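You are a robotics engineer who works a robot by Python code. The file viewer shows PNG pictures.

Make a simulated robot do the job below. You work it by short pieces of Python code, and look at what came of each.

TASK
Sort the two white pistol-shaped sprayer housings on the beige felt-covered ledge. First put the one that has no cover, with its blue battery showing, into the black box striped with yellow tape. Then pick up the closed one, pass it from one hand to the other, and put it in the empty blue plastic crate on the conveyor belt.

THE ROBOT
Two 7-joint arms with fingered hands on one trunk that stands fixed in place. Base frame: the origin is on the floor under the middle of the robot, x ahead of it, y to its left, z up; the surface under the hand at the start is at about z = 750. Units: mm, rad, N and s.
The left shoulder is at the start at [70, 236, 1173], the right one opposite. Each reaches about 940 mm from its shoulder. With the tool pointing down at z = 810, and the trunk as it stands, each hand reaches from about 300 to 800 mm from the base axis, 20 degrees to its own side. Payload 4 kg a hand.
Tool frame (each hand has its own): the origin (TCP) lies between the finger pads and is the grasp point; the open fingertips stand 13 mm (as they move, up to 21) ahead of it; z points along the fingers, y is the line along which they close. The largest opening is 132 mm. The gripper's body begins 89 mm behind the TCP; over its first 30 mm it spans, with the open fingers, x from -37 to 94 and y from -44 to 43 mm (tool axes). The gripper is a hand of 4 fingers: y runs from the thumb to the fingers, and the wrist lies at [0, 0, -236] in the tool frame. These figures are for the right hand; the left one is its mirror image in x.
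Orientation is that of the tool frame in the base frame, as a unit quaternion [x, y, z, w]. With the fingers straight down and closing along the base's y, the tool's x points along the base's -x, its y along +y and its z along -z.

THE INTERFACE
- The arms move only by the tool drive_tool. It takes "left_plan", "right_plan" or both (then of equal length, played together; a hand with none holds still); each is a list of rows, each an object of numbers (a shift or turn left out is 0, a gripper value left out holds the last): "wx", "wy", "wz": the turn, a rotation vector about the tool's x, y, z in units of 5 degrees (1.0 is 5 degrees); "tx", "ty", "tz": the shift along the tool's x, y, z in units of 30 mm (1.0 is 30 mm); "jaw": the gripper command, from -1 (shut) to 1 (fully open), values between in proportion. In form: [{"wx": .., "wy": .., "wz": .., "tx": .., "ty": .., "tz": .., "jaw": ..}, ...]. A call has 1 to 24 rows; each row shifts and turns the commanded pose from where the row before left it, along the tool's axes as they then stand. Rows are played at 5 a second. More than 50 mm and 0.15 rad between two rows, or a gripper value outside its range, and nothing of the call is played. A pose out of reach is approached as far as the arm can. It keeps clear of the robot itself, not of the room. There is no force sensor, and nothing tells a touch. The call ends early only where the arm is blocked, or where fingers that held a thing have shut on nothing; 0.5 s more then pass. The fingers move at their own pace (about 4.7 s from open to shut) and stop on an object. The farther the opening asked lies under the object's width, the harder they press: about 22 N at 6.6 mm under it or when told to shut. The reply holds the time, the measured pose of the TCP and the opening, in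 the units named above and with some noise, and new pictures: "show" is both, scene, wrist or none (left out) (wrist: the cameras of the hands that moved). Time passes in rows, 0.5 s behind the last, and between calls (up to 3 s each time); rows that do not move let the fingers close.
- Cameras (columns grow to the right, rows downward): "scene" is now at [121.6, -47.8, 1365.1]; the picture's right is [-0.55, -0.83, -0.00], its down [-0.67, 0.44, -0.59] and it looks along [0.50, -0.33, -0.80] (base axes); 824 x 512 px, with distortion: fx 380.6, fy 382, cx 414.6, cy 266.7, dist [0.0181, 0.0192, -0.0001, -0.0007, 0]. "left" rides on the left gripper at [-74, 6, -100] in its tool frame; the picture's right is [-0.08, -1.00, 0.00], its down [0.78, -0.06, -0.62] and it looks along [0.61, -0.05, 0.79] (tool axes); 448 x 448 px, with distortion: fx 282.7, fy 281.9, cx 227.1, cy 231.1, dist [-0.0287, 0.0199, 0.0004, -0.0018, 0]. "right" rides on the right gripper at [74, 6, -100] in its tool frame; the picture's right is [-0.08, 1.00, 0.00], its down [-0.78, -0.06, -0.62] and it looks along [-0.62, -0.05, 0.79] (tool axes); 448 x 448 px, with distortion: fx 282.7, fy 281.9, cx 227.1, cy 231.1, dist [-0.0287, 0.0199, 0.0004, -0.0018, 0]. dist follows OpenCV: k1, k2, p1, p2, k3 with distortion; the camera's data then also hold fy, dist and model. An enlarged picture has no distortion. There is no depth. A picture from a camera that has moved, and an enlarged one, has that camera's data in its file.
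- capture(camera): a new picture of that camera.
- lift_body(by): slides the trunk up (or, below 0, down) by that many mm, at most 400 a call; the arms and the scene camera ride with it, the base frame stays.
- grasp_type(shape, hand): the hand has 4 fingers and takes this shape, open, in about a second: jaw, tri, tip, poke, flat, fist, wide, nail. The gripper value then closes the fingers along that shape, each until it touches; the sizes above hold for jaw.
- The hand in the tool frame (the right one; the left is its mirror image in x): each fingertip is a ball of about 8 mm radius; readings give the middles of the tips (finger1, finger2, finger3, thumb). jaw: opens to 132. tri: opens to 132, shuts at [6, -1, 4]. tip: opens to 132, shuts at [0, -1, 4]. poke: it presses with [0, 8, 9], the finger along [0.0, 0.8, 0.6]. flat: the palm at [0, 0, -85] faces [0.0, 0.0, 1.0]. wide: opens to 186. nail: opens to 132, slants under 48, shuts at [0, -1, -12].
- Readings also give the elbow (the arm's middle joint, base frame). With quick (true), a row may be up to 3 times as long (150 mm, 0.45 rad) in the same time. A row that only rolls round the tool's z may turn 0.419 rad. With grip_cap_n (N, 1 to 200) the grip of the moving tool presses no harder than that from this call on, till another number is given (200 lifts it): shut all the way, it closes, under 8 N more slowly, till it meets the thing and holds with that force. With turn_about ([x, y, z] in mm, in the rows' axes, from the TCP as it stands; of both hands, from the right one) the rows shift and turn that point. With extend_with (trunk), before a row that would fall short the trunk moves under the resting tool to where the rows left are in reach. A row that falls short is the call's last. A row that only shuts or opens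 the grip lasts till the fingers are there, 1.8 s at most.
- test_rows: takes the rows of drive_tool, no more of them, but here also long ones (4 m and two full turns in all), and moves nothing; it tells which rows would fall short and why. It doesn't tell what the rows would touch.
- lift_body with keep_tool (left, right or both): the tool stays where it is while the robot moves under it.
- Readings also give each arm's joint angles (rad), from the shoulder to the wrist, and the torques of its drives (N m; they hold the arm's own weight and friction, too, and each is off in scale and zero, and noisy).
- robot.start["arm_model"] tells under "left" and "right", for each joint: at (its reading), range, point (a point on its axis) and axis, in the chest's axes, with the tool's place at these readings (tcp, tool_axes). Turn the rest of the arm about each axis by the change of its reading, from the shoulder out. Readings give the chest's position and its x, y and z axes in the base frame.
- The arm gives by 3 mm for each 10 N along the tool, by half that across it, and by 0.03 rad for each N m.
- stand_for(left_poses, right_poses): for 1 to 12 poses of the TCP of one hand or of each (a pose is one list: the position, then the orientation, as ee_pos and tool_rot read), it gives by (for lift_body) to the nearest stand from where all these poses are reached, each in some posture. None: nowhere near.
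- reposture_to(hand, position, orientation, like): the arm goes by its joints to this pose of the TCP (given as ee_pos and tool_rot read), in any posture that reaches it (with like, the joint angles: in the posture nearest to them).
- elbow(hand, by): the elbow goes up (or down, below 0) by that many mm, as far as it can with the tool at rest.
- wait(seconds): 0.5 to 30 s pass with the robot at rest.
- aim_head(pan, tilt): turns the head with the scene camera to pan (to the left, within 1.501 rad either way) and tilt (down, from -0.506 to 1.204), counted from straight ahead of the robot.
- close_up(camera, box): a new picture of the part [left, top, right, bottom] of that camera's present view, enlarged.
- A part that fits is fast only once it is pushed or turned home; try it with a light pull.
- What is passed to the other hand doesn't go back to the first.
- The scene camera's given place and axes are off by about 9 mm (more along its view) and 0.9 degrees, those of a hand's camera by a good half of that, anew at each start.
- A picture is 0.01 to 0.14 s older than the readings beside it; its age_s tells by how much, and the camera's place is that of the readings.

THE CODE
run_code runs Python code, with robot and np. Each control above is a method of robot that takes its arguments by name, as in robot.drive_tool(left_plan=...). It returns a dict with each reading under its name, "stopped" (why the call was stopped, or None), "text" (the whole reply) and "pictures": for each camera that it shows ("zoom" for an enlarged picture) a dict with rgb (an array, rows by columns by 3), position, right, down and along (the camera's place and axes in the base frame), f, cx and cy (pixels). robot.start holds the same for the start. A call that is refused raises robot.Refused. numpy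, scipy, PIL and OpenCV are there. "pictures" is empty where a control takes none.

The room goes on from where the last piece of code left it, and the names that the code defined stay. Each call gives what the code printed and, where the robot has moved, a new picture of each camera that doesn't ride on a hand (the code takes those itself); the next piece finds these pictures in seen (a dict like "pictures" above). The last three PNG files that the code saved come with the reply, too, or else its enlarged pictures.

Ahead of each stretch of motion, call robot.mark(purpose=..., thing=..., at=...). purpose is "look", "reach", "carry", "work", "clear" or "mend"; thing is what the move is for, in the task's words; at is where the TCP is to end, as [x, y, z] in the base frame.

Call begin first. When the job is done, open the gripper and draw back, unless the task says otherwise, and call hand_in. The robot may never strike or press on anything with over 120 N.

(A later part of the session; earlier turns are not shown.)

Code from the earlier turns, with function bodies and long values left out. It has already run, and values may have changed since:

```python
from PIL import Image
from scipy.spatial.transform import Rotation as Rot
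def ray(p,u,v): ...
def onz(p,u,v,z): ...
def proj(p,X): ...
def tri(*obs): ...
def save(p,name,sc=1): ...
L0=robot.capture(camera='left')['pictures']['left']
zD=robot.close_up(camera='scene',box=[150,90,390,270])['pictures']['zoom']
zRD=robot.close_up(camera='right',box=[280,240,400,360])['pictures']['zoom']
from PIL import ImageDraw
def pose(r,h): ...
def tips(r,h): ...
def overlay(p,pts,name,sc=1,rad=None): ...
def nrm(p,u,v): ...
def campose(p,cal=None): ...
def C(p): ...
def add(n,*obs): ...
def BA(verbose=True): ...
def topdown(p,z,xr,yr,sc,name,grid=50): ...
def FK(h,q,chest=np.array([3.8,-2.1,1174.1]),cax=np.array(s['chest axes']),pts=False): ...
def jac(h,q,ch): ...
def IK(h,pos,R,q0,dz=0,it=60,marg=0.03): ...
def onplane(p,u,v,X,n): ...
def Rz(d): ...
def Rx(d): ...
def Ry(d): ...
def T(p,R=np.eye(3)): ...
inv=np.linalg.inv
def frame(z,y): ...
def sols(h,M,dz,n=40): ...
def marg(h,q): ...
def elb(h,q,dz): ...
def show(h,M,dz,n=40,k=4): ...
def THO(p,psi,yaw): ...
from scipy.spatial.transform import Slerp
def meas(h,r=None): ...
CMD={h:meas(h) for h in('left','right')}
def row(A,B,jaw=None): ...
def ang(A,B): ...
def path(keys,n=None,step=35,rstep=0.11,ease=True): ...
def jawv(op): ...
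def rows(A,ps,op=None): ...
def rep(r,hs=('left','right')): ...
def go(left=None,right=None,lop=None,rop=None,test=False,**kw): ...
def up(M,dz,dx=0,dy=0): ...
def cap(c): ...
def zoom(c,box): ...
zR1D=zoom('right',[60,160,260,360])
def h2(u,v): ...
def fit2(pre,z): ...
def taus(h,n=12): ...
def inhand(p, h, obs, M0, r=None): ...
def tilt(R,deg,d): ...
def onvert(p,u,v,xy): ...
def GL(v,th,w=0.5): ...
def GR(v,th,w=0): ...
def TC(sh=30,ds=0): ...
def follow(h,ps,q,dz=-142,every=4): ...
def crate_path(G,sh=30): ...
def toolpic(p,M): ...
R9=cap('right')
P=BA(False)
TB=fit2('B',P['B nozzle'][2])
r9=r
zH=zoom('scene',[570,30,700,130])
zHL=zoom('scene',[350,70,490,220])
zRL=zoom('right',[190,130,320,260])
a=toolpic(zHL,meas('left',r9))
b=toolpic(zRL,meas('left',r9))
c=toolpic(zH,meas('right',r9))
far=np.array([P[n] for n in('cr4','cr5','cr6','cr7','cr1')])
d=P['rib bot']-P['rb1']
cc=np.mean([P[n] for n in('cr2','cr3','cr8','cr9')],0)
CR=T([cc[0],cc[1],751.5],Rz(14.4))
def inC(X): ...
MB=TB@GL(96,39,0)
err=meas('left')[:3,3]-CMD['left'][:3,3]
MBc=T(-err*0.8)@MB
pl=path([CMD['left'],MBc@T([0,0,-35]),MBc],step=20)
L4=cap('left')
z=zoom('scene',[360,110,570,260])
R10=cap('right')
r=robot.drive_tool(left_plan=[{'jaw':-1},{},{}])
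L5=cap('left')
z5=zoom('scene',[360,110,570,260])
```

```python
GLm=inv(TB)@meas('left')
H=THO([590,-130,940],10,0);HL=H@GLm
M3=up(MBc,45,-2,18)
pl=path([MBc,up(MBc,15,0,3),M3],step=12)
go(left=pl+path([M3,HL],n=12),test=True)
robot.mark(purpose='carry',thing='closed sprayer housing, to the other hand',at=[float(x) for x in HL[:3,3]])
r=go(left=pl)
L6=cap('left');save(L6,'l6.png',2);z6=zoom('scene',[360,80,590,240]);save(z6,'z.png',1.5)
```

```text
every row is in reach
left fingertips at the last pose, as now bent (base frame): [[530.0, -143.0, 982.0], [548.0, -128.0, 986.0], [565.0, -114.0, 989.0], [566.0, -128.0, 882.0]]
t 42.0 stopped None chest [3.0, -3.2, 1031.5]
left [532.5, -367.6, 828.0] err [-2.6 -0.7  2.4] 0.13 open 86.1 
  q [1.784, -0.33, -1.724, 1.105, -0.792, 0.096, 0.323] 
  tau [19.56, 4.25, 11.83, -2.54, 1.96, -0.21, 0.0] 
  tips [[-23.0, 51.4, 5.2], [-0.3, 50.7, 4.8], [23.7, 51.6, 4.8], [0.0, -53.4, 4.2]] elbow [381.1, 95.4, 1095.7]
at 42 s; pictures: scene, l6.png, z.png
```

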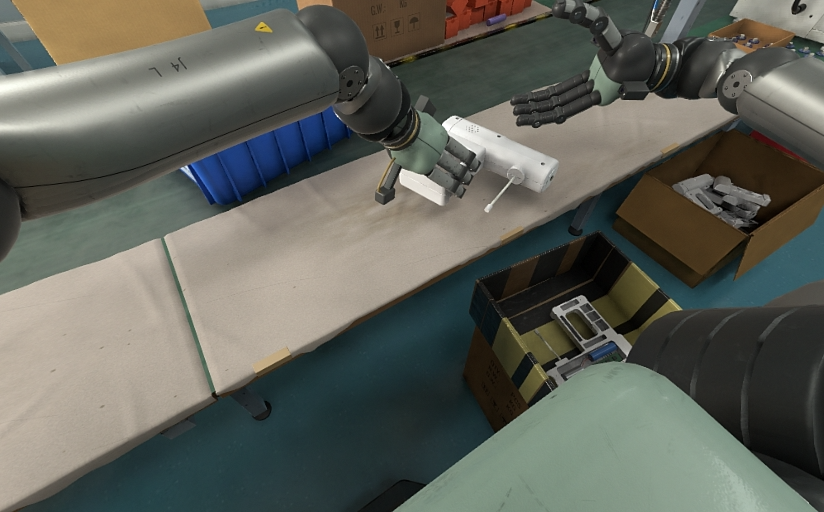

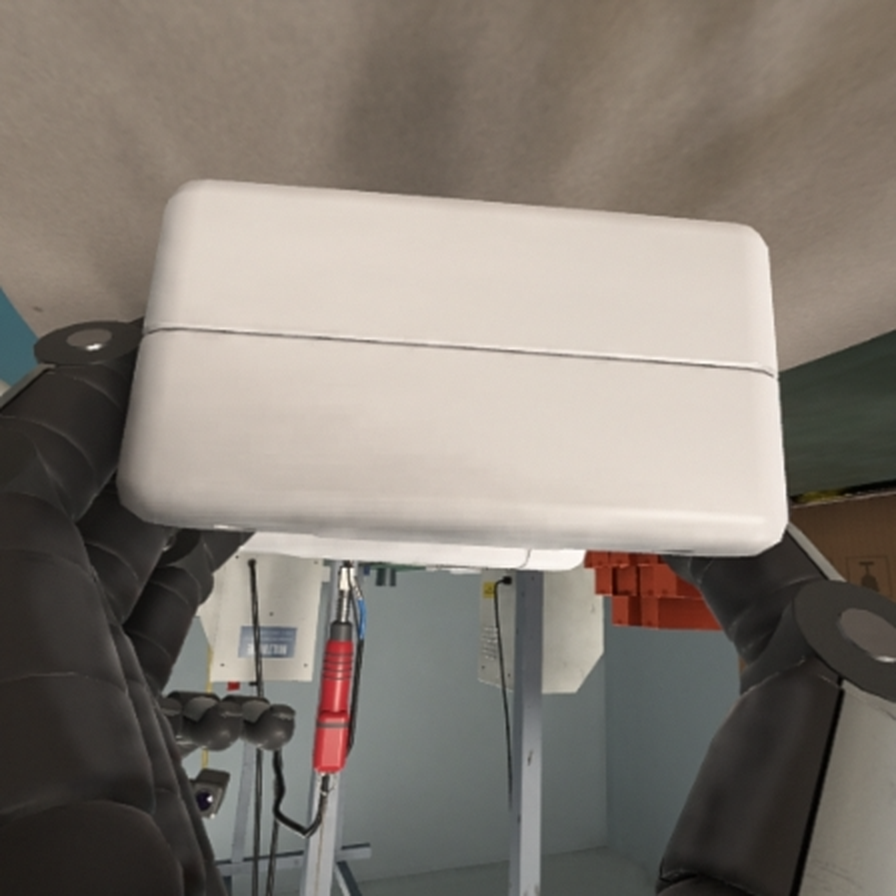

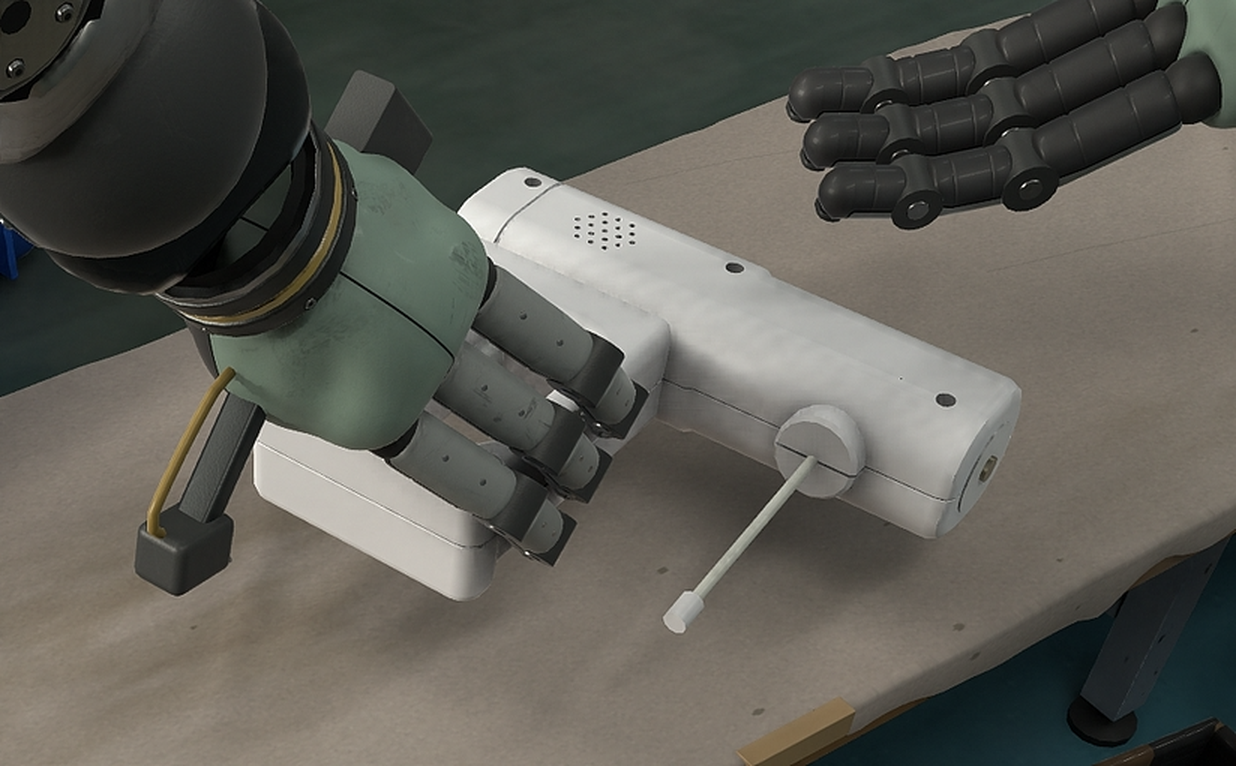

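```python
from scipy.spatial import cKDTree
def boxpts(lo,hi,d=6):
    g=np.stack(np.meshgrid(*[np.linspace(a,b,max(2,int((b-a)/d)+1)) for a,b in zip(lo,hi)],indexing='ij'),-1).reshape(-1,3)
    return g[(np.isclose(g,lo)|np.isclose(g,hi)).any(1)]
OBJ=np.vstack([boxpts([0,-28,-26],[211,28,26]),boxpts([111,28,-21],[203,127,21]),boxpts([109,125,-26],[205,147,26]),boxpts([44,28,-16],[54,122,4])])
def seg(a,b,r,n=6): return [[*(np.array(a)+(np.array(b)-np.array(a))*t),r] for t in np.linspace(0,1,n)]
def handsph(h,op):
    k=(132-op)/45;S=[]
    for x in(-23,0,23):
        t=[x,74-23*k,5];d=[x,71.4-11*k,-17];p=[x,60-3*k,-48];m=[x,25,-88]
        S+=seg(t,d,9.5)+seg(d,p,11)+seg(p,m,12)
    t=[0,-76+22*k,4];d=[0,-70+10*k,-17];p=[0,-56+3*k,-48];m=[0,-22,-88]
    S+=seg(t,d,9.5)+seg(d,p,11)+seg(p,m,12)
    for lo,hi in[([-37,-44,-138],[37,43,-86]),([37,-8,-120],[94,20,-89]),([-55,-7,-136],[-37,7,-103]),([-35,-35,-180],[35,35,-138])]: S+=[[*p,0] for p in boxpts(lo,hi)]
    S+=[[0,0,-230,50]]
    S=np.array(S,float)
    if h=='left':S[:,0]*=-1
    return S
def tf(M,X): return X[:,:3]@M[:3,:3].T+M[:3,3]
def dist(A,ra,B,rb):
    from scipy.spatial.distance import cdist
    return float((cdist(A,B)-np.reshape(ra,(-1,1))-np.reshape(rb,(1,-1))).min())
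CRP=[]
for hz in np.linspace(0,121,14):
    a,b=96+10*hz/121,156+10*hz/121
    CRP+=[[x,sy*b,hz] for x in np.linspace(-a,a,40) for sy in(1,-1)]+[[sx*a,y,hz] for y in np.linspace(-b,b,66) for sx in(1,-1)]
CRP+=[[sx*116,y,117] for y in np.linspace(-176,176,66) for sx in(1,-1)]
CRP=np.array(CRP)
H=THO([580,-140,950],10,0);HL=H@GLm;G=GR(42,31);HR=H@G;HRP=HR@T([0,0,-85])
n=22
Rm=Slerp([0,1],Rot.from_matrix([M3[:3,:3],HL[:3,:3]]))
pl=path([M3,T([535,-265,885],Rm(.3).as_matrix()),HL],n=n)
pr=[CMD['right']]*10+path([CMD['right'],HRP],n=12)
SL=handsph('left',86);SR=handsph('right',124);cw=tf(CR,CRP)
for a,b in list(zip(pl,pr))[1::2]:
    o=tf(a@inv(GLm),OBJ);l=tf(a,SL);rr=tf(b,SR)
    print(a[:3,3].round(),'obj-R',round(dist(o,0,rr,SR[:,3])),'L-R',round(dist(l,SL[:,3],rr,SR[:,3])),'obj-crate',round(dist(o,0,cw,0)),'R-crate',round(dist(rr,SR[:,3],cw,0)),'low',round(o[:,2].min()),round((l[:,2]-SL[:,3]).min()))
print('at grasp',dist(tf(HL,SL),SL[:,3],tf(HR,handsph('right',86)),SR[:,3]),dist(tf(HL,SL),SL[:,3],tf(HR,SR),SR[:,3]))
go(left=pl+[pl[-1]]*2,right=pr+[HR@T([0,0,-40]),HR],test=True)
follow('left',pl,np.array(r['left_joint angles']));follow('right',pr+[HR],np.array(r['right_joint angles']))
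```

```text
[ 535. -344.  839.] obj-R 14 L-R 88 obj-crate 180 R-crate 305 low 803 814
[ 535. -308.  861.] obj-R -7 L-R 114 obj-crate 158 R-crate 305 low 815 838
[ 535. -277.  879.] obj-R 21 L-R 146 obj-crate 143 R-crate 305 low 824 849
[ 535. -252.  892.] obj-R 75 L-R 176 obj-crate 131 R-crate 305 low 830 856
[ 536. -228.  903.] obj-R 94 L-R 203 obj-crate 120 R-crate 305 low 837 861
[ 537. -206.  915.] obj-R 102 L-R 194 obj-crate 110 R-crate 285 low 846 867
[ 538. -186.  924.] obj-R 99 L-R 167 obj-crate 102 R-crate 256 low 855 869
[ 540. -168.  933.] obj-R 97 L-R 145 obj-crate 93 R-crate 228 low 864 871
[ 542. -153.  939.] obj-R 92 L-R 111 obj-crate 84 R-crate 200 low 874 872
[ 544. -141.  943.] obj-R 60 L-R 72 obj-crate 73 R-crate 173 low 883 872
[ 546. -136.  943.] obj-R 37 L-R 46 obj-crate 67 R-crate 156 low 888 868
at grasp 5.733529452204209 8.996603774418261
every row is in reach
left fingertips at the last pose, as now bent (base frame): [[520.0, -153.0, 992.0], [538.0, -138.0, 995.0], [555.0, -124.0, 999.0], [556.0, -138.0, 892.0]]
right fingertips at the last pose, as now bent (base frame): [[636.0, -152.0, 885.0], [617.0, -140.0, 882.0], [597.0, -128.0, 878.0], [591.0, -142.0, 1021.0]]
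   0 [ 535. -359.  830.] [ 1.76 -0.3  -1.72  1.13 -0.77  0.08  0.33] 0.1 [ 388.  103. 1090.]
   4 [ 535. -292.  870.] [ 1.66  0.06 -1.58  1.53 -0.67 -0.07  0.51] 0.0 [ 418.  225. 1062.]
   8 [ 535. -240.  898.] [ 1.5   0.31 -1.49  1.78 -0.51 -0.19  0.64] 0.0 [ 410.  312. 1011.]
   12 [ 537. -196.  920.] [ 1.33  0.48 -1.42  1.96 -0.3  -0.29  0.74] 0.0 [384. 370. 959.]
   16 [ 541. -160.  936.] [ 1.14  0.57 -1.37  2.07 -0.04 -0.4   0.79] 0.0 [354. 399. 910.]
   20 [ 545. -137.  943.] [ 0.96  0.56 -1.34  2.13  0.24 -0.5   0.77] 0.0 [328. 394. 859.]
   21 [ 546. -136.  943.] [ 0.94  0.55 -1.34  2.13  0.28 -0.51  0.76] 0.0 [326. 392. 853.]
   0 [ 480. -490.  975.] [ 2.16  1.81 -2.18  1.51 -0.17  1.35 -1.95] 0.0 [  34. -579.  986.]
   4 [ 480. -490.  975.] [ 2.16  1.81 -2.18  1.51 -0.17  1.35 -1.95] 0.0 [  34. -579.  986.]
   8 [ 480. -490.  975.] [ 2.16  1.81 -2.18  1.51 -0.17  1.35 -1.95] 0.0 [  34. -579.  986.]
   12 [ 496. -432.  968.] [ 2.22  1.82 -2.26  1.67 -0.12  1.17 -1.94] 0.0 [  32. -577.  978.]
   16 [ 526. -327.  956.] [ 2.31  1.74 -2.5   1.9   0.08  0.86 -1.89] 0.0 [  58. -581.  986.]
   20 [ 555. -228.  944.] [ 2.12  1.44 -2.56  2.01  0.47  0.54 -1.81] 0.0 [ 136. -577. 1042.]
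   22 [ 601. -144.  951.] [ 2.    1.12 -2.52  1.96  0.67  0.29 -1.73] 0.0 [ 235. -539. 1079.]
at 42 s; pictures: scene
```

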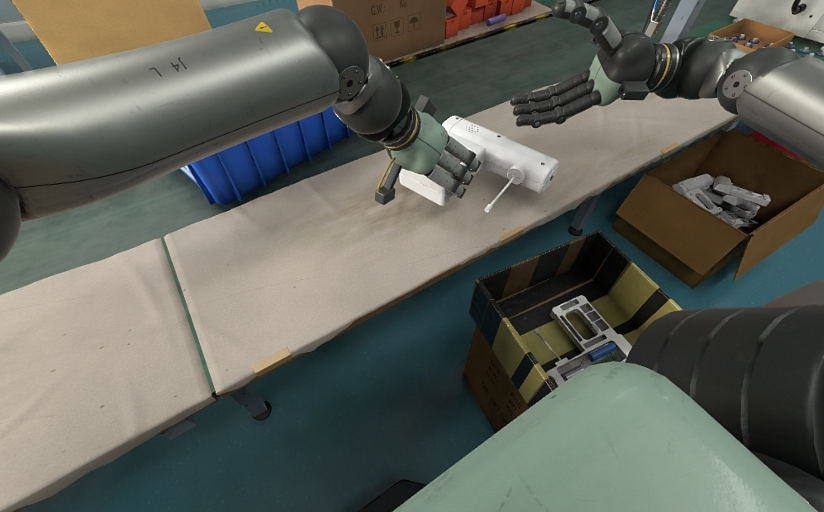

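```python
for a in[(206,378),(190,320),(258,612),(165,700)]:
    print(a,[tri((C(L0),*h2(*a)),(C(R9),*h2(*b))) for b in[(587,557),(552,500),(708,587)]])
H=THO([585,-140,965],0,0);HL=H@GLm;G=GR(42,31);HR=H@G;HRP=HR@T([0,0,-85])
n=24
Rm=Slerp([0,1],Rot.from_matrix([M3[:3,:3],HL[:3,:3]]))
pl=path([M3,T([535,-275,862],Rm(.1).as_matrix()),HL],n=n)
pr=[CMD['right']]*11+path([CMD['right'],HRP],n=13)
for a,b in list(zip(pl,pr))[1::2]:
    o=tf(a@inv(GLm),OBJ);l=tf(a,SL);rr=tf(b,SR)
    print(a[:3,3].round(),'obj-R',round(dist(o,0,rr,SR[:,3])),'L-R',round(dist(l,SL[:,3],rr,SR[:,3])),'obj-crate',round(dist(o,0,cw,0)),'R-crate',round(dist(rr,SR[:,3],cw,0)),'low',round(o[:,2].min()),round((l[:,2]-SL[:,3]).min()))
go(left=pl,right=pr,test=True)
follow('left',pl,np.array(r['left_joint angles']));follow('right',pr+[HR],np.array(r['right_joint angles']))
print(max(ang(a,b) for a,b in zip(pl,pl[1:])))
```

```text
(206, 378) [(array([257.592, 207.576, 753.09 ]), [35.3, 35.3]), (array([328.02 , 173.159, 830.534]), [13.6, 13.6]), (array([159.457, 310.778, 525.7  ]), [3.0, 3.0])]
(190, 320) [(array([290.208, 207.246, 749.09 ]), [66.2, 66.2]), (array([352.188, 179.144, 822.255]), [39.7, 39.7]), (array([198.019, 322.426, 508.91 ]), [46.3, 46.3])]
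(258, 612) [(array([197.582, 125.532, 859.909]), [90.8, 90.8]), (array([279.303,  98.06 , 921.472]), [90.2, 90.2]), (array([155.51 , 120.286, 756.15 ]), [151.9, 151.9])]
(165, 700) [(array([176.34 , 180.882, 893.962]), [132.9, 132.9]), (array([266.686, 142.931, 952.591]), [124.2, 124.2]), (array([172.729, 136.004, 821.898]), [204.9, 204.9])]
[ 535. -329.  840.] obj-R 19 L-R 102 obj-crate 177 R-crate 305 low 806 814
[ 535. -278.  860.] obj-R 19 L-R 143 obj-crate 156 R-crate 305 low 820 838
[ 535. -252.  876.] obj-R 28 L-R 168 obj-crate 140 R-crate 305 low 827 850
[ 536. -228.  891.] obj-R 67 L-R 195 obj-crate 126 R-crate 305 low 835 858
[ 537. -207.  905.] obj-R 108 L-R 223 obj-crate 115 R-crate 305 low 844 866
[ 538. -188.  919.] obj-R 125 L-R 233 obj-crate 106 R-crate 299 low 854 873
[ 539. -172.  931.] obj-R 122 L-R 209 obj-crate 99 R-crate 274 low 864 880
[ 541. -158.  942.] obj-R 116 L-R 182 obj-crate 93 R-crate 250 low 875 884
[ 543. -148.  951.] obj-R 111 L-R 152 obj-crate 86 R-crate 227 low 887 888
[ 546. -140.  958.] obj-R 100 L-R 112 obj-crate 79 R-crate 203 low 899 890
[ 548. -136.  963.] obj-R 62 L-R 72 obj-crate 72 R-crate 179 low 910 893
[ 550. -136.  964.] obj-R 37 L-R 46 obj-crate 68 R-crate 165 low 910 894
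every row is in reach
left fingertips at the last pose, as now bent (base frame): [[533.0, -153.0, 1017.0], [551.0, -138.0, 1017.0], [569.0, -124.0, 1017.0], [551.0, -138.0, 912.0]]
right fingertips at the last pose, as now bent (base frame): [[585.0, -225.0, 891.0], [566.0, -213.0, 891.0], [546.0, -201.0, 891.0], [564.0, -214.0, 1033.0]]
   0 [ 535. -355.  830.] [ 1.77 -0.29 -1.72  1.14 -0.78  0.08  0.33] 0.0 [ 389.  106. 1092.]
   4 [ 535. -265.  868.] [ 1.72  0.08 -1.6   1.55 -0.75 -0.02  0.49] 0.0 [ 416.  233. 1083.]
   8 [ 536. -217.  898.] [ 1.59  0.32 -1.49  1.77 -0.64 -0.11  0.67] 0.0 [ 410.  316. 1041.]
   12 [ 538. -180.  925.] [ 1.45  0.5  -1.4   1.94 -0.49 -0.2   0.85] 0.0 [389. 374. 998.]
   16 [ 542. -153.  947.] [ 1.3   0.59 -1.33  2.06 -0.32 -0.34  1.02] 0.0 [367. 405. 958.]
   20 [ 547. -138.  961.] [ 1.15  0.6  -1.29  2.14 -0.11 -0.53  1.12] 0.0 [351. 408. 916.]
   23 [ 550. -136.  964.] [ 1.06  0.56 -1.28  2.17  0.03 -0.65  1.13] 0.0 [346. 396. 890.]
   0 [ 480. -490.  975.] [ 2.16  1.81 -2.18  1.51 -0.17  1.35 -1.95] 0.0 [  34. -579.  986.]
   4 [ 480. -490.  975.] [ 2.16  1.81 -2.18  1.51 -0.17  1.35 -1.95] 0.0 [  34. -579.  986.]
   8 [ 480. -490.  975.] [ 2.16  1.81 -2.18  1.51 -0.17  1.35 -1.95] 0.0 [  34. -579.  986.]
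   12 [ 489. -461.  974.] [ 2.18  1.82 -2.19  1.6  -0.17  1.26 -1.94] 0.0 [  31. -578.  983.]
   16 [ 517. -366.  969.] [ 2.24  1.79 -2.31  1.84 -0.09  0.95 -1.85] 0.0 [  43. -579.  984.]
   20 [ 546. -270.  965.] [ 2.26  1.62 -2.46  2.    0.1   0.65 -1.73] 0.0 [  88. -583. 1015.]
   24 [ 605. -144.  962.] [ 2.1   1.14 -2.51  1.99  0.49  0.28 -1.55] 0.0 [ 222. -544. 1092.]
0.09083534370811962
at 42 s; pictures: scene
```

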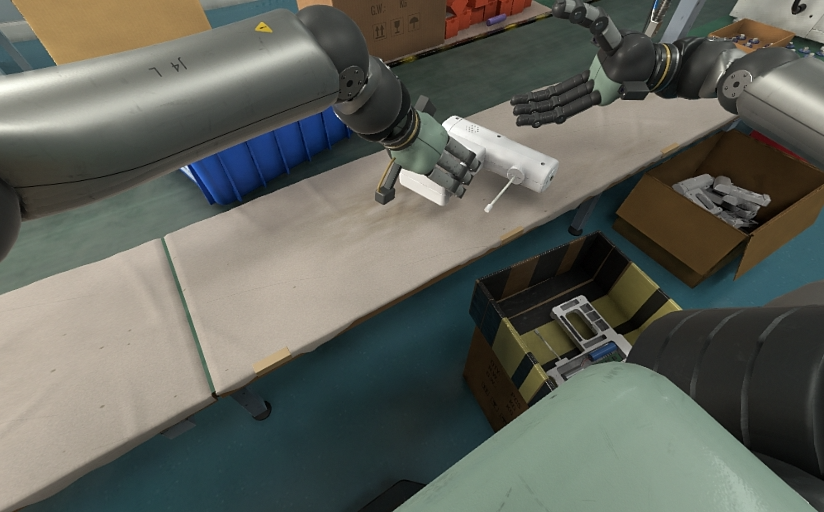

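```python
pl=path([M3,T([535,-255,852],Rm(.06).as_matrix()),HL],n=n,step=30)
cl=[]
for a,b in list(zip(pl,pr)):
    o=tf(a@inv(GLm),OBJ);rr=tf(b,SR);cl.append((round(dist(o,0,rr,SR[:,3])),round(o[:,2].min())))
print(cl);assert min(c[0] for c in cl)>=25
r=go(left=pl,right=pr)
R11=cap('right');save(R11,'r.png',2);z11=zoom('scene',[130,20,400,230]);save(z11,'z.png',1.5);L7=cap('left');save(L7,'l.png',2);r11=r
```

```text
[(40, 797), (31, 801), (27, 806), (35, 811), (45, 815), (48, 816), (50, 818), (56, 820), (71, 822), (93, 824), (118, 828), (125, 832), (119, 836), (112, 841), (108, 847), (104, 853), (101, 860), (98, 868), (96, 876), (93, 884), (83, 894), (62, 904), (44, 908), (37, 910)]
t 47.4 stopped None chest [4.3, -0.8, 1032.5]
left [548.6, -135.3, 963.9] err [-1.6  0.5 -0.5] 0.29 open 85.6 
  q [1.08, 0.578, -1.306, 2.182, 0.052, -0.646, 1.133] 
  tau [17.26, 0.51, 12.72, 4.7, 2.61, 0.89, -0.3] 
  tips [[-23.0, 51.4, 5.2], [-0.3, 50.7, 4.8], [23.7, 51.6, 4.8], [-0.1, -53.9, 2.7]] elbow [342.4, 402.1, 894.8]
right [562.0, -216.9, 961.5] err [ 0.4  0.2 -0.5] 0.27 open 123.6 
  q [1.925, 1.494, -2.176, 2.061, 0.192, 0.478, -1.677] 
  tau [11.25, -5.44, 9.61, 0.23, 2.13, 0.09, 0.04] 
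  tips [[23.8, 70.2, 5.1], [-0.3, 69.8, 5.0], [-22.8, 70.0, 5.0], [0.0, -72.3, 2.6]] elbow [123.9, -579.4, 1033.3]
at 47 s; pictures: scene, r.png, z.png, l.png
```

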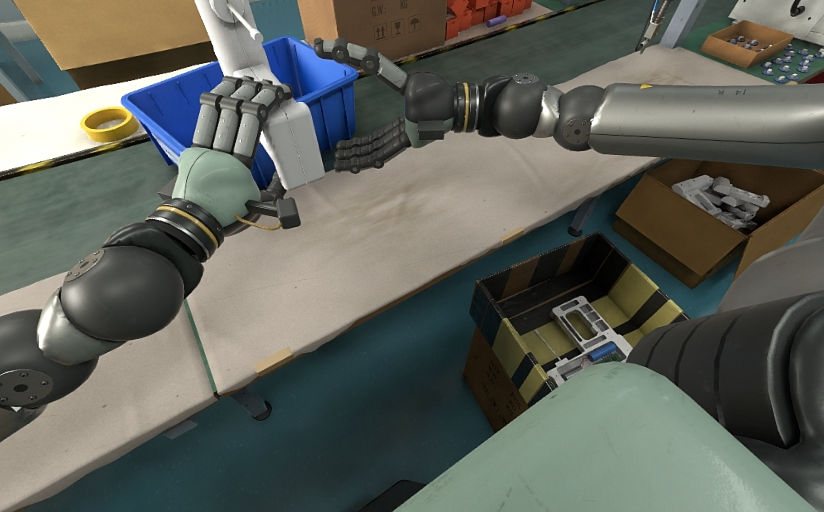

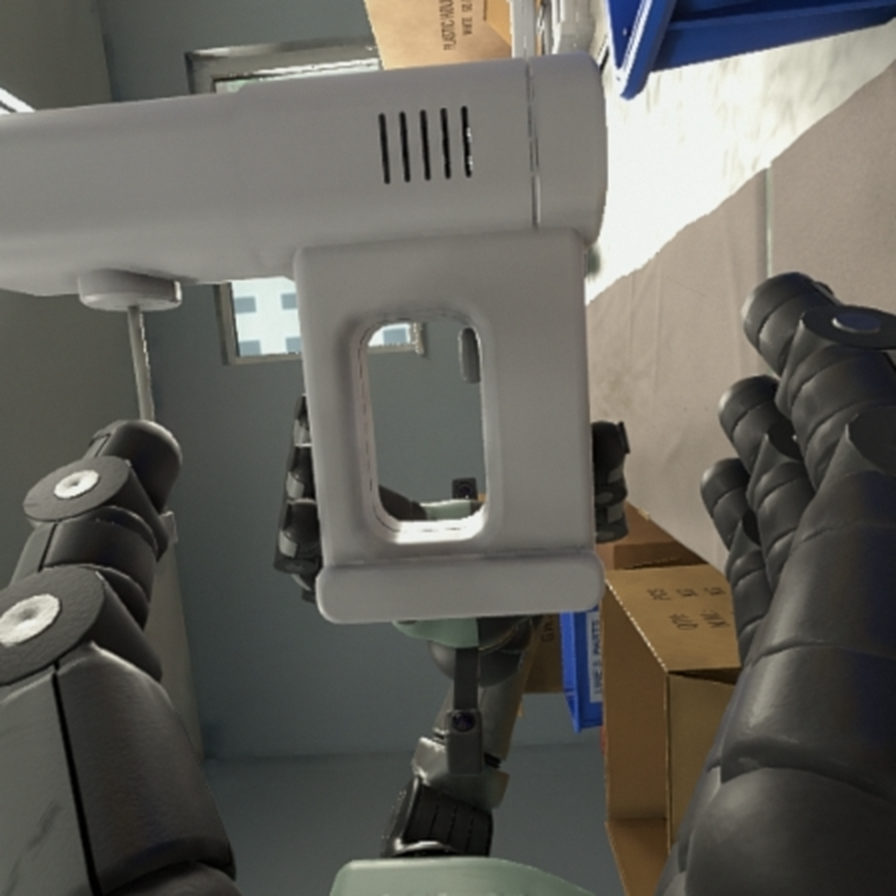

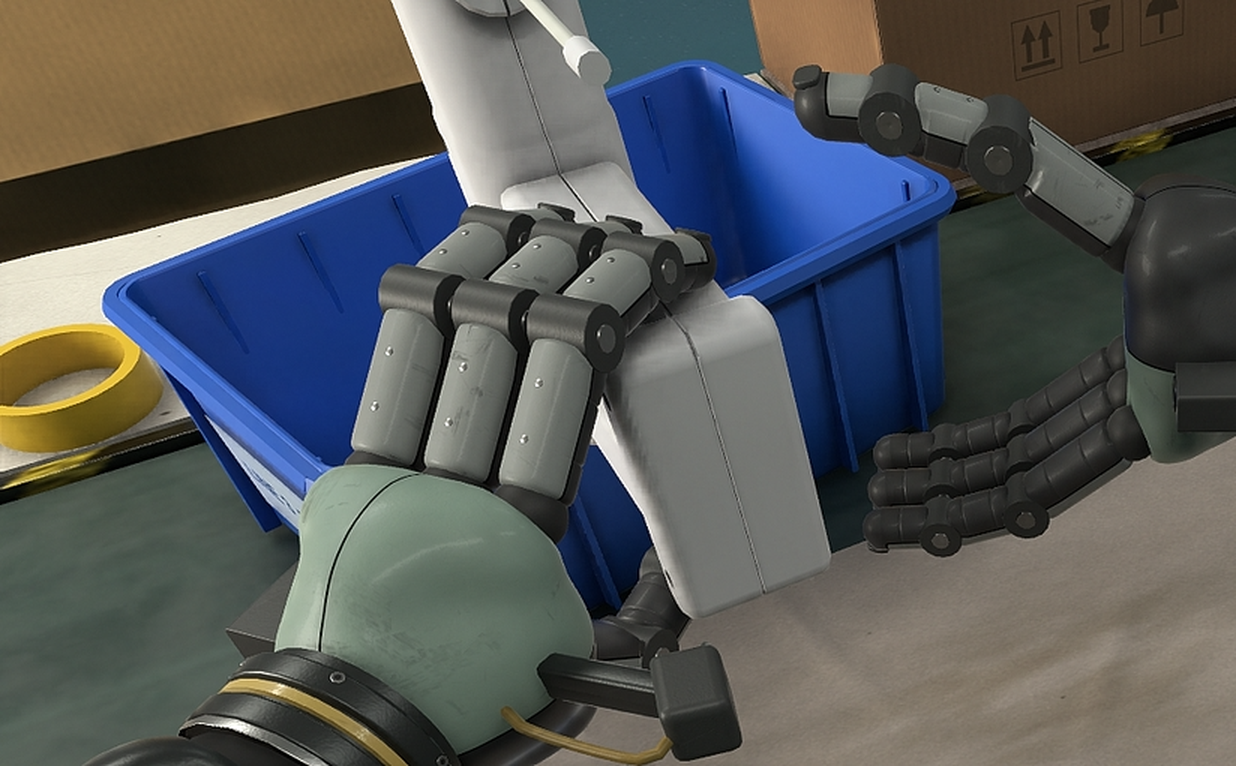

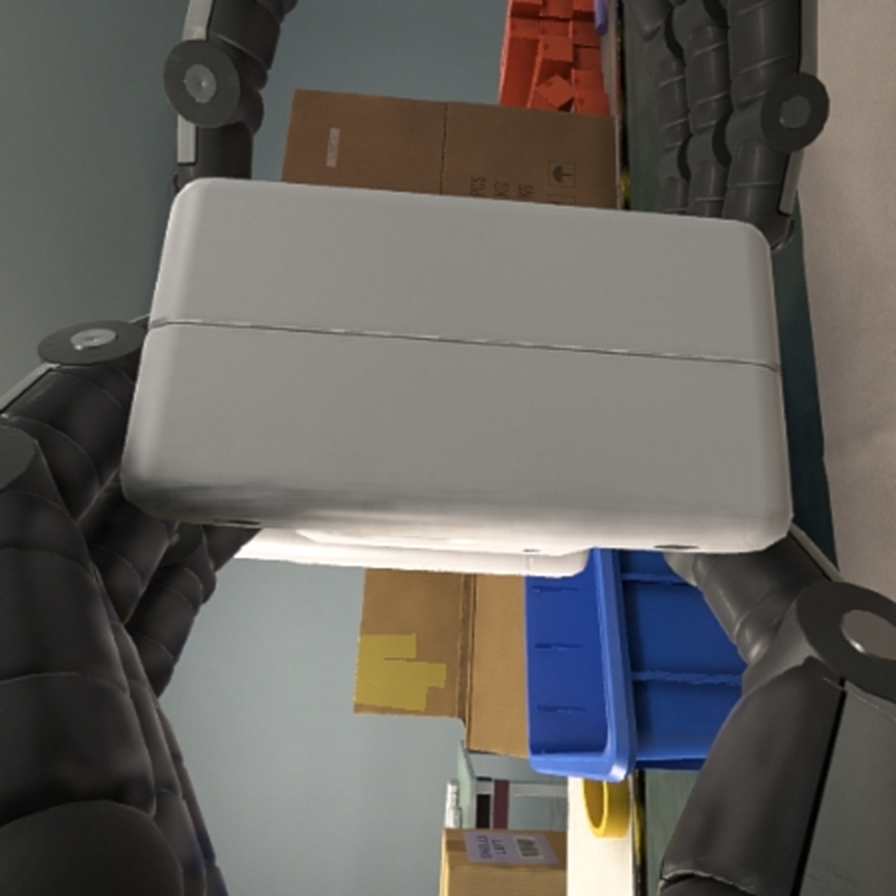

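```python
OUT=[[(0,-26,0),(95,-26,0),(100,-28,0),(211,-28,0),(211,28,0),(203.5,28,0),(203.5,125,0),(205,125,0),(205,146.5,0),(110,146.5,0),(110,128,0),(111.5,128,0),(111.5,28,0),(0,26,0),(0,-26,0)],
     [(126,46,0),(166,46,0),(166,122,0),(126,122,0),(126,46,0)],[(112,127,-25),(203,127,-25),(203,144.5,-25),(112,144.5,-25),(112,127,-25)],[(49,34,0),(49,115.6,-11)]]
def wire(p,M,name,sc,lines=OUT,balls=[],extra=[]):
    q=C(p);im=Image.fromarray(np.asarray(p['rgb']).astype(np.uint8));im=im.resize((int(im.width*sc),int(im.height*sc)),Image.LANCZOS);d=ImageDraw.Draw(im)
    for MM,ls,col in[(M,lines,(255,0,0))]+extra:
      for L in ls:
        L=np.array(L,float);X=np.vstack([np.linspace(a,b,8) for a,b in zip(L,L[1:])]);X=tf(MM,X);X=X[(X-q['position'])@q['along']>15]
        if len(X)>1:d.line([tuple((proj(q,x)+.5)*sc-.5) for x in X],fill=col)
    for X in balls:
        u,v=(proj(q,X)+.5)*sc-.5;rr=8*q['f']*sc/((X-q['position'])@q['along']);d.ellipse([u-rr,v-rr,u+rr,v+rr],outline=(0,255,0))
    im.save(name)
Hm=meas('left')@inv(GLm)
tb=list(tf(Hm@G,np.array([[23,51,5],[0,51,5],[-23,51,5],[0,-54,4]])))
wire(R11,Hm,'r.png',2,balls=tb+tips(r,'left'));wire(z11,Hm,'z.png',1.5,balls=tb+tips(r,'right'))
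```

```text
at 47 s; pictures: r.png, z.png
```

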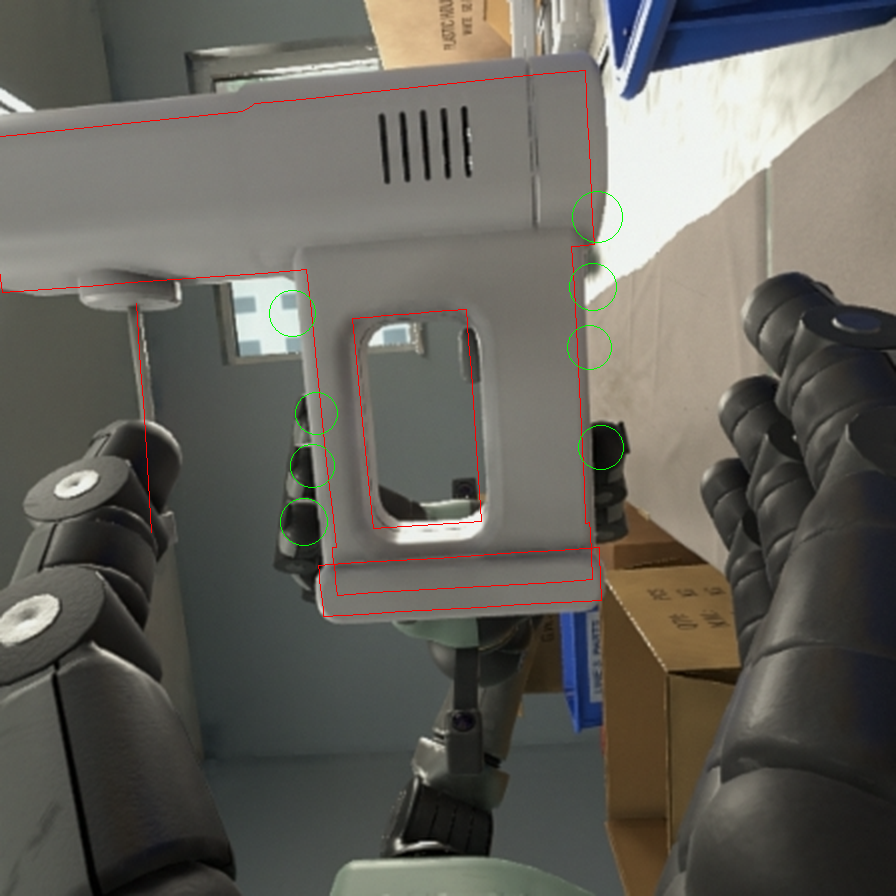

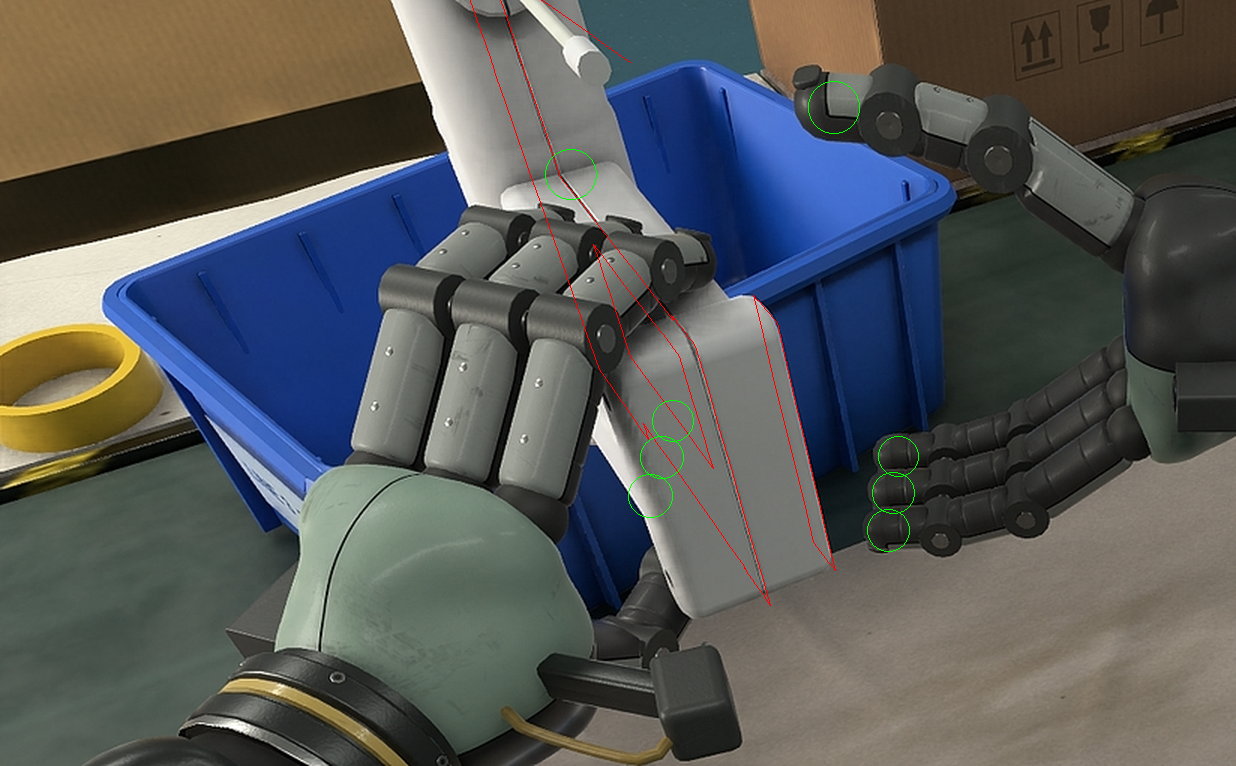

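```python
G=GR(42,31,0.5);HR=Hm@G
print(dist(tf(meas('left'),SL),SL[:,3],tf(HR,handsph('right',86)),SR[:,3]),[round(dist(tf(Hm,OBJ),0,tf(HR@T([0,0,-d]),SR),SR[:,3]),1) for d in(60,40,20,10,0)])
robot.mark(purpose='reach',thing='closed sprayer housing, in the left hand',at=[float(x) for x in HR[:3,3]])
r=go(right=path([CMD['right'],HR],step=20))
print([(inv(Hm)@np.r_[t,1])[:3].round(1) for t in tips(r,'right')])
R12=cap('right');wire(R12,Hm,'r.png',2);z12=zoom('scene',[130,20,400,230]);save(z12,'z.png',1.5);L8=cap('left');save(L8,'l.png',2)
```

```text
5.48188897358186 [22.2, 16.5, 9.2, 8.4, 5.2]
t 49.2 stopped None chest [4.6, -0.5, 1032.5]
right [605.3, -144.1, 959.7] err [ 1.5 -0.6 -2. ] 0.35 open 123.6 
  q [1.829, 1.246, -2.129, 2.012, 0.305, 0.293, -1.632] 
  tau [14.74, -3.54, 9.79, -0.1, 2.3, 0.03, -0.09] 
  tips [[23.8, 70.2, 5.1], [-0.3, 69.8, 5.0], [-22.8, 70.0, 5.0], [0.0, -72.3, 2.6]] elbow [205.6, -554.7, 1052.1]
[array([231.3,  20.1, -11.8]), array([230.8,  40.9,   0.5]), array([230.9,  60.2,  12. ]), array([88.7, 41.7, -2.6])]
at 49 s; pictures: scene, r.png, z.png, l.png
```

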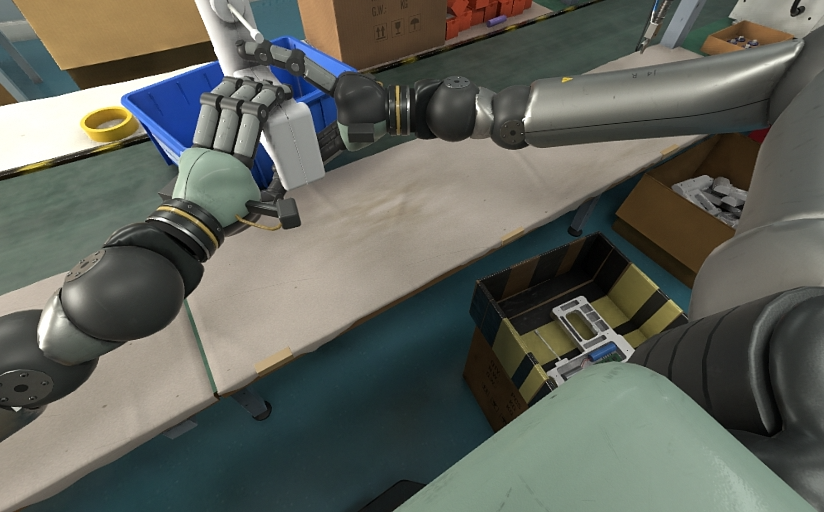

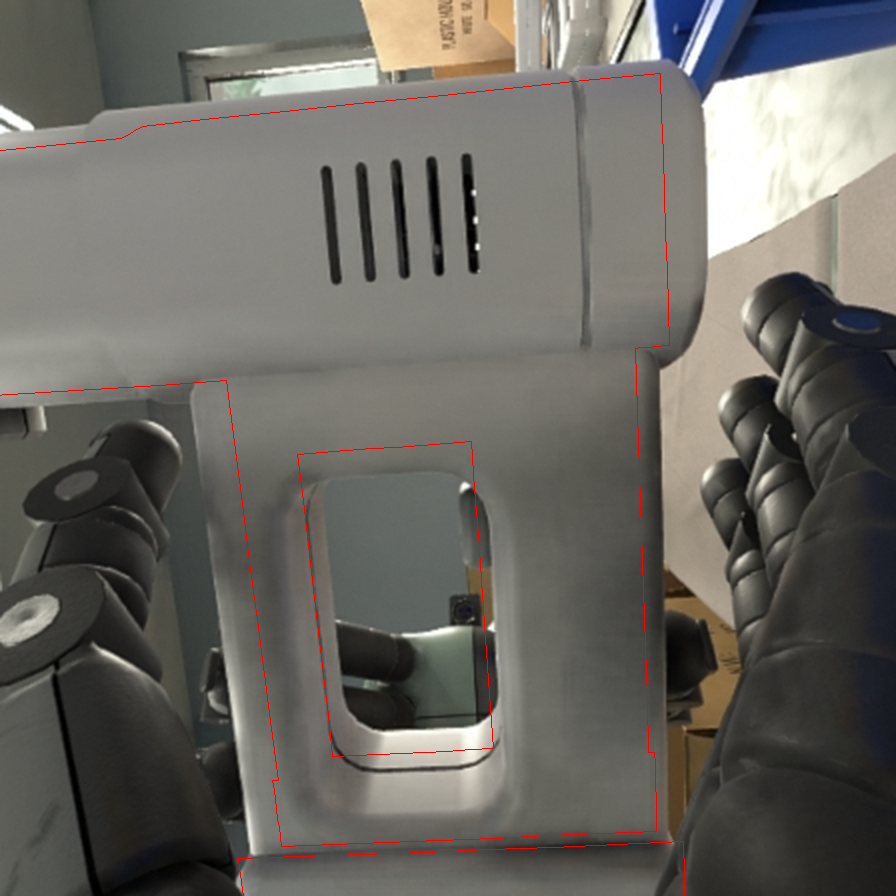

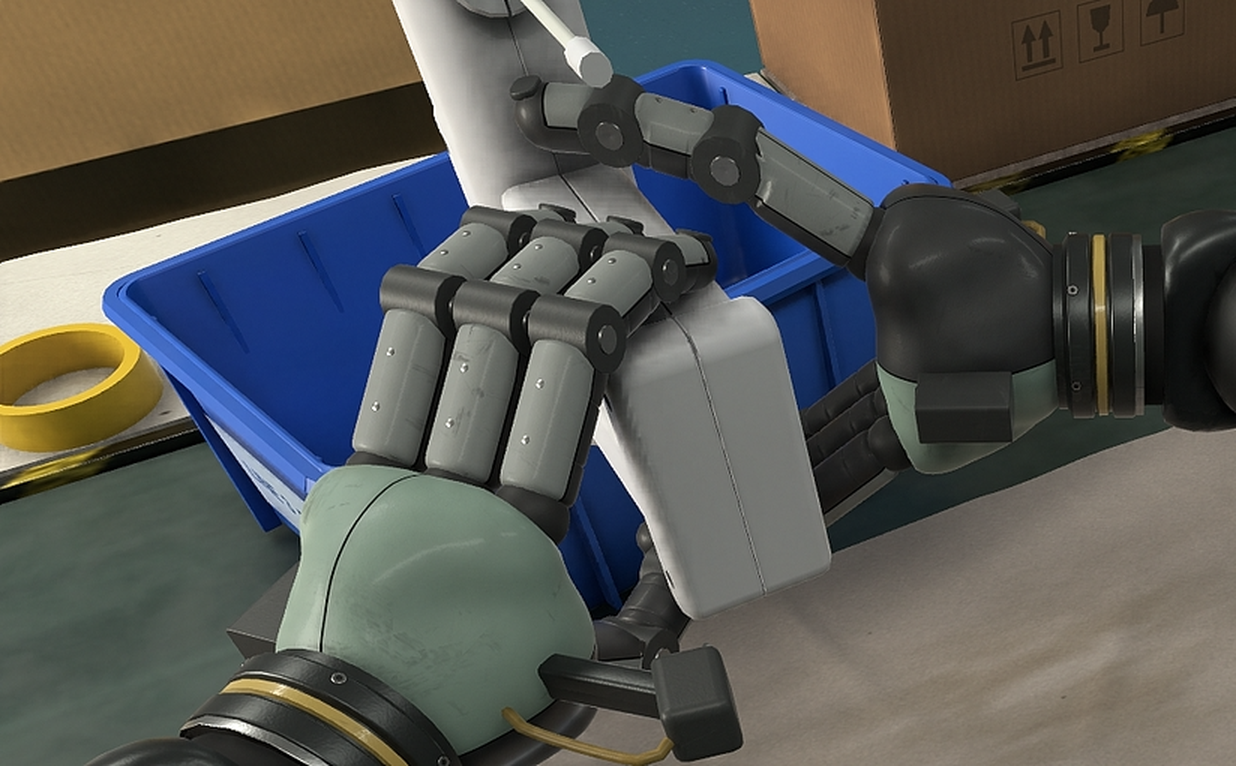

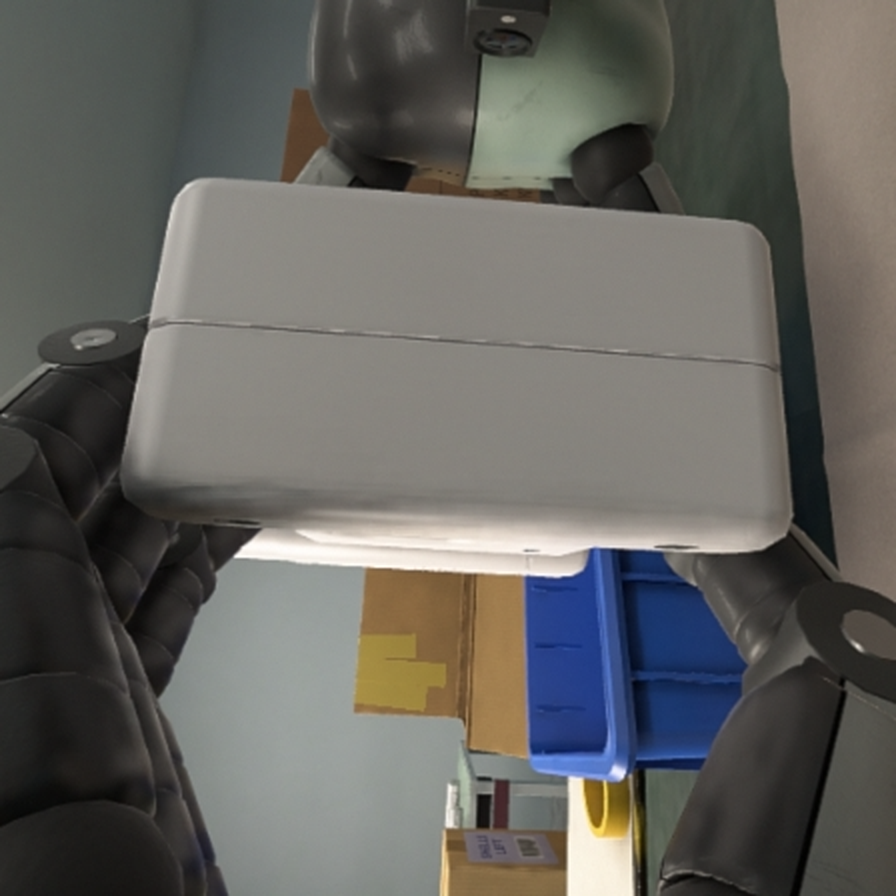

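```python
r=robot.drive_tool(right_plan=[{'jaw':-1},{},{}]);rep(r)
print([(inv(Hm)@np.r_[t,1])[:3].round(1) for t in tips(r,'right')])
R13=cap('right');wire(R13,Hm,'r.png',2);z13=zoom('scene',[130,20,400,230]);save(z13,'z.png',1.5);L9=cap('left');save(L9,'l.png',2)
```

```text
t 51.8 stopped None chest [4.7, -0.5, 1032.5]
left [548.6, -135.2, 963.4] err [-1.6  0.6 -1. ] 0.38 open 85.5 
  q [1.082, 0.578, -1.306, 2.182, 0.049, -0.646, 1.131] 
  tau [18.64, -0.23, 13.35, 3.85, 2.84, 0.87, -0.07] 
  tips [[-23.0, 51.4, 5.2], [-0.3, 50.7, 4.8], [23.7, 51.6, 4.8], [-0.1, -53.9, 2.7]] elbow [342.4, 402.1, 894.8]
right [605.6, -144.0, 959.7] err [ 1.8 -0.5 -2. ] 0.3 open 88.1 
  q [1.831, 1.244, -2.129, 2.012, 0.302, 0.293, -1.63] 
  tau [15.35, -2.51, 9.1, -0.06, 1.99, 0.22, -0.05] 
  tips [[23.5, 56.4, 4.6], [0.8, 49.3, 5.5], [-23.1, 48.6, 4.5], [0.3, -56.1, 4.0]] elbow [205.6, -554.7, 1052.1]
[array([217.5,  20.4, -12.2]), array([210.3,  39.4,   0.2]), array([209.5,  60.4,  11.7]), array([104.9,  40.4,  -1.3])]
at 52 s; pictures: scene, r.png, z.png, l.png
```

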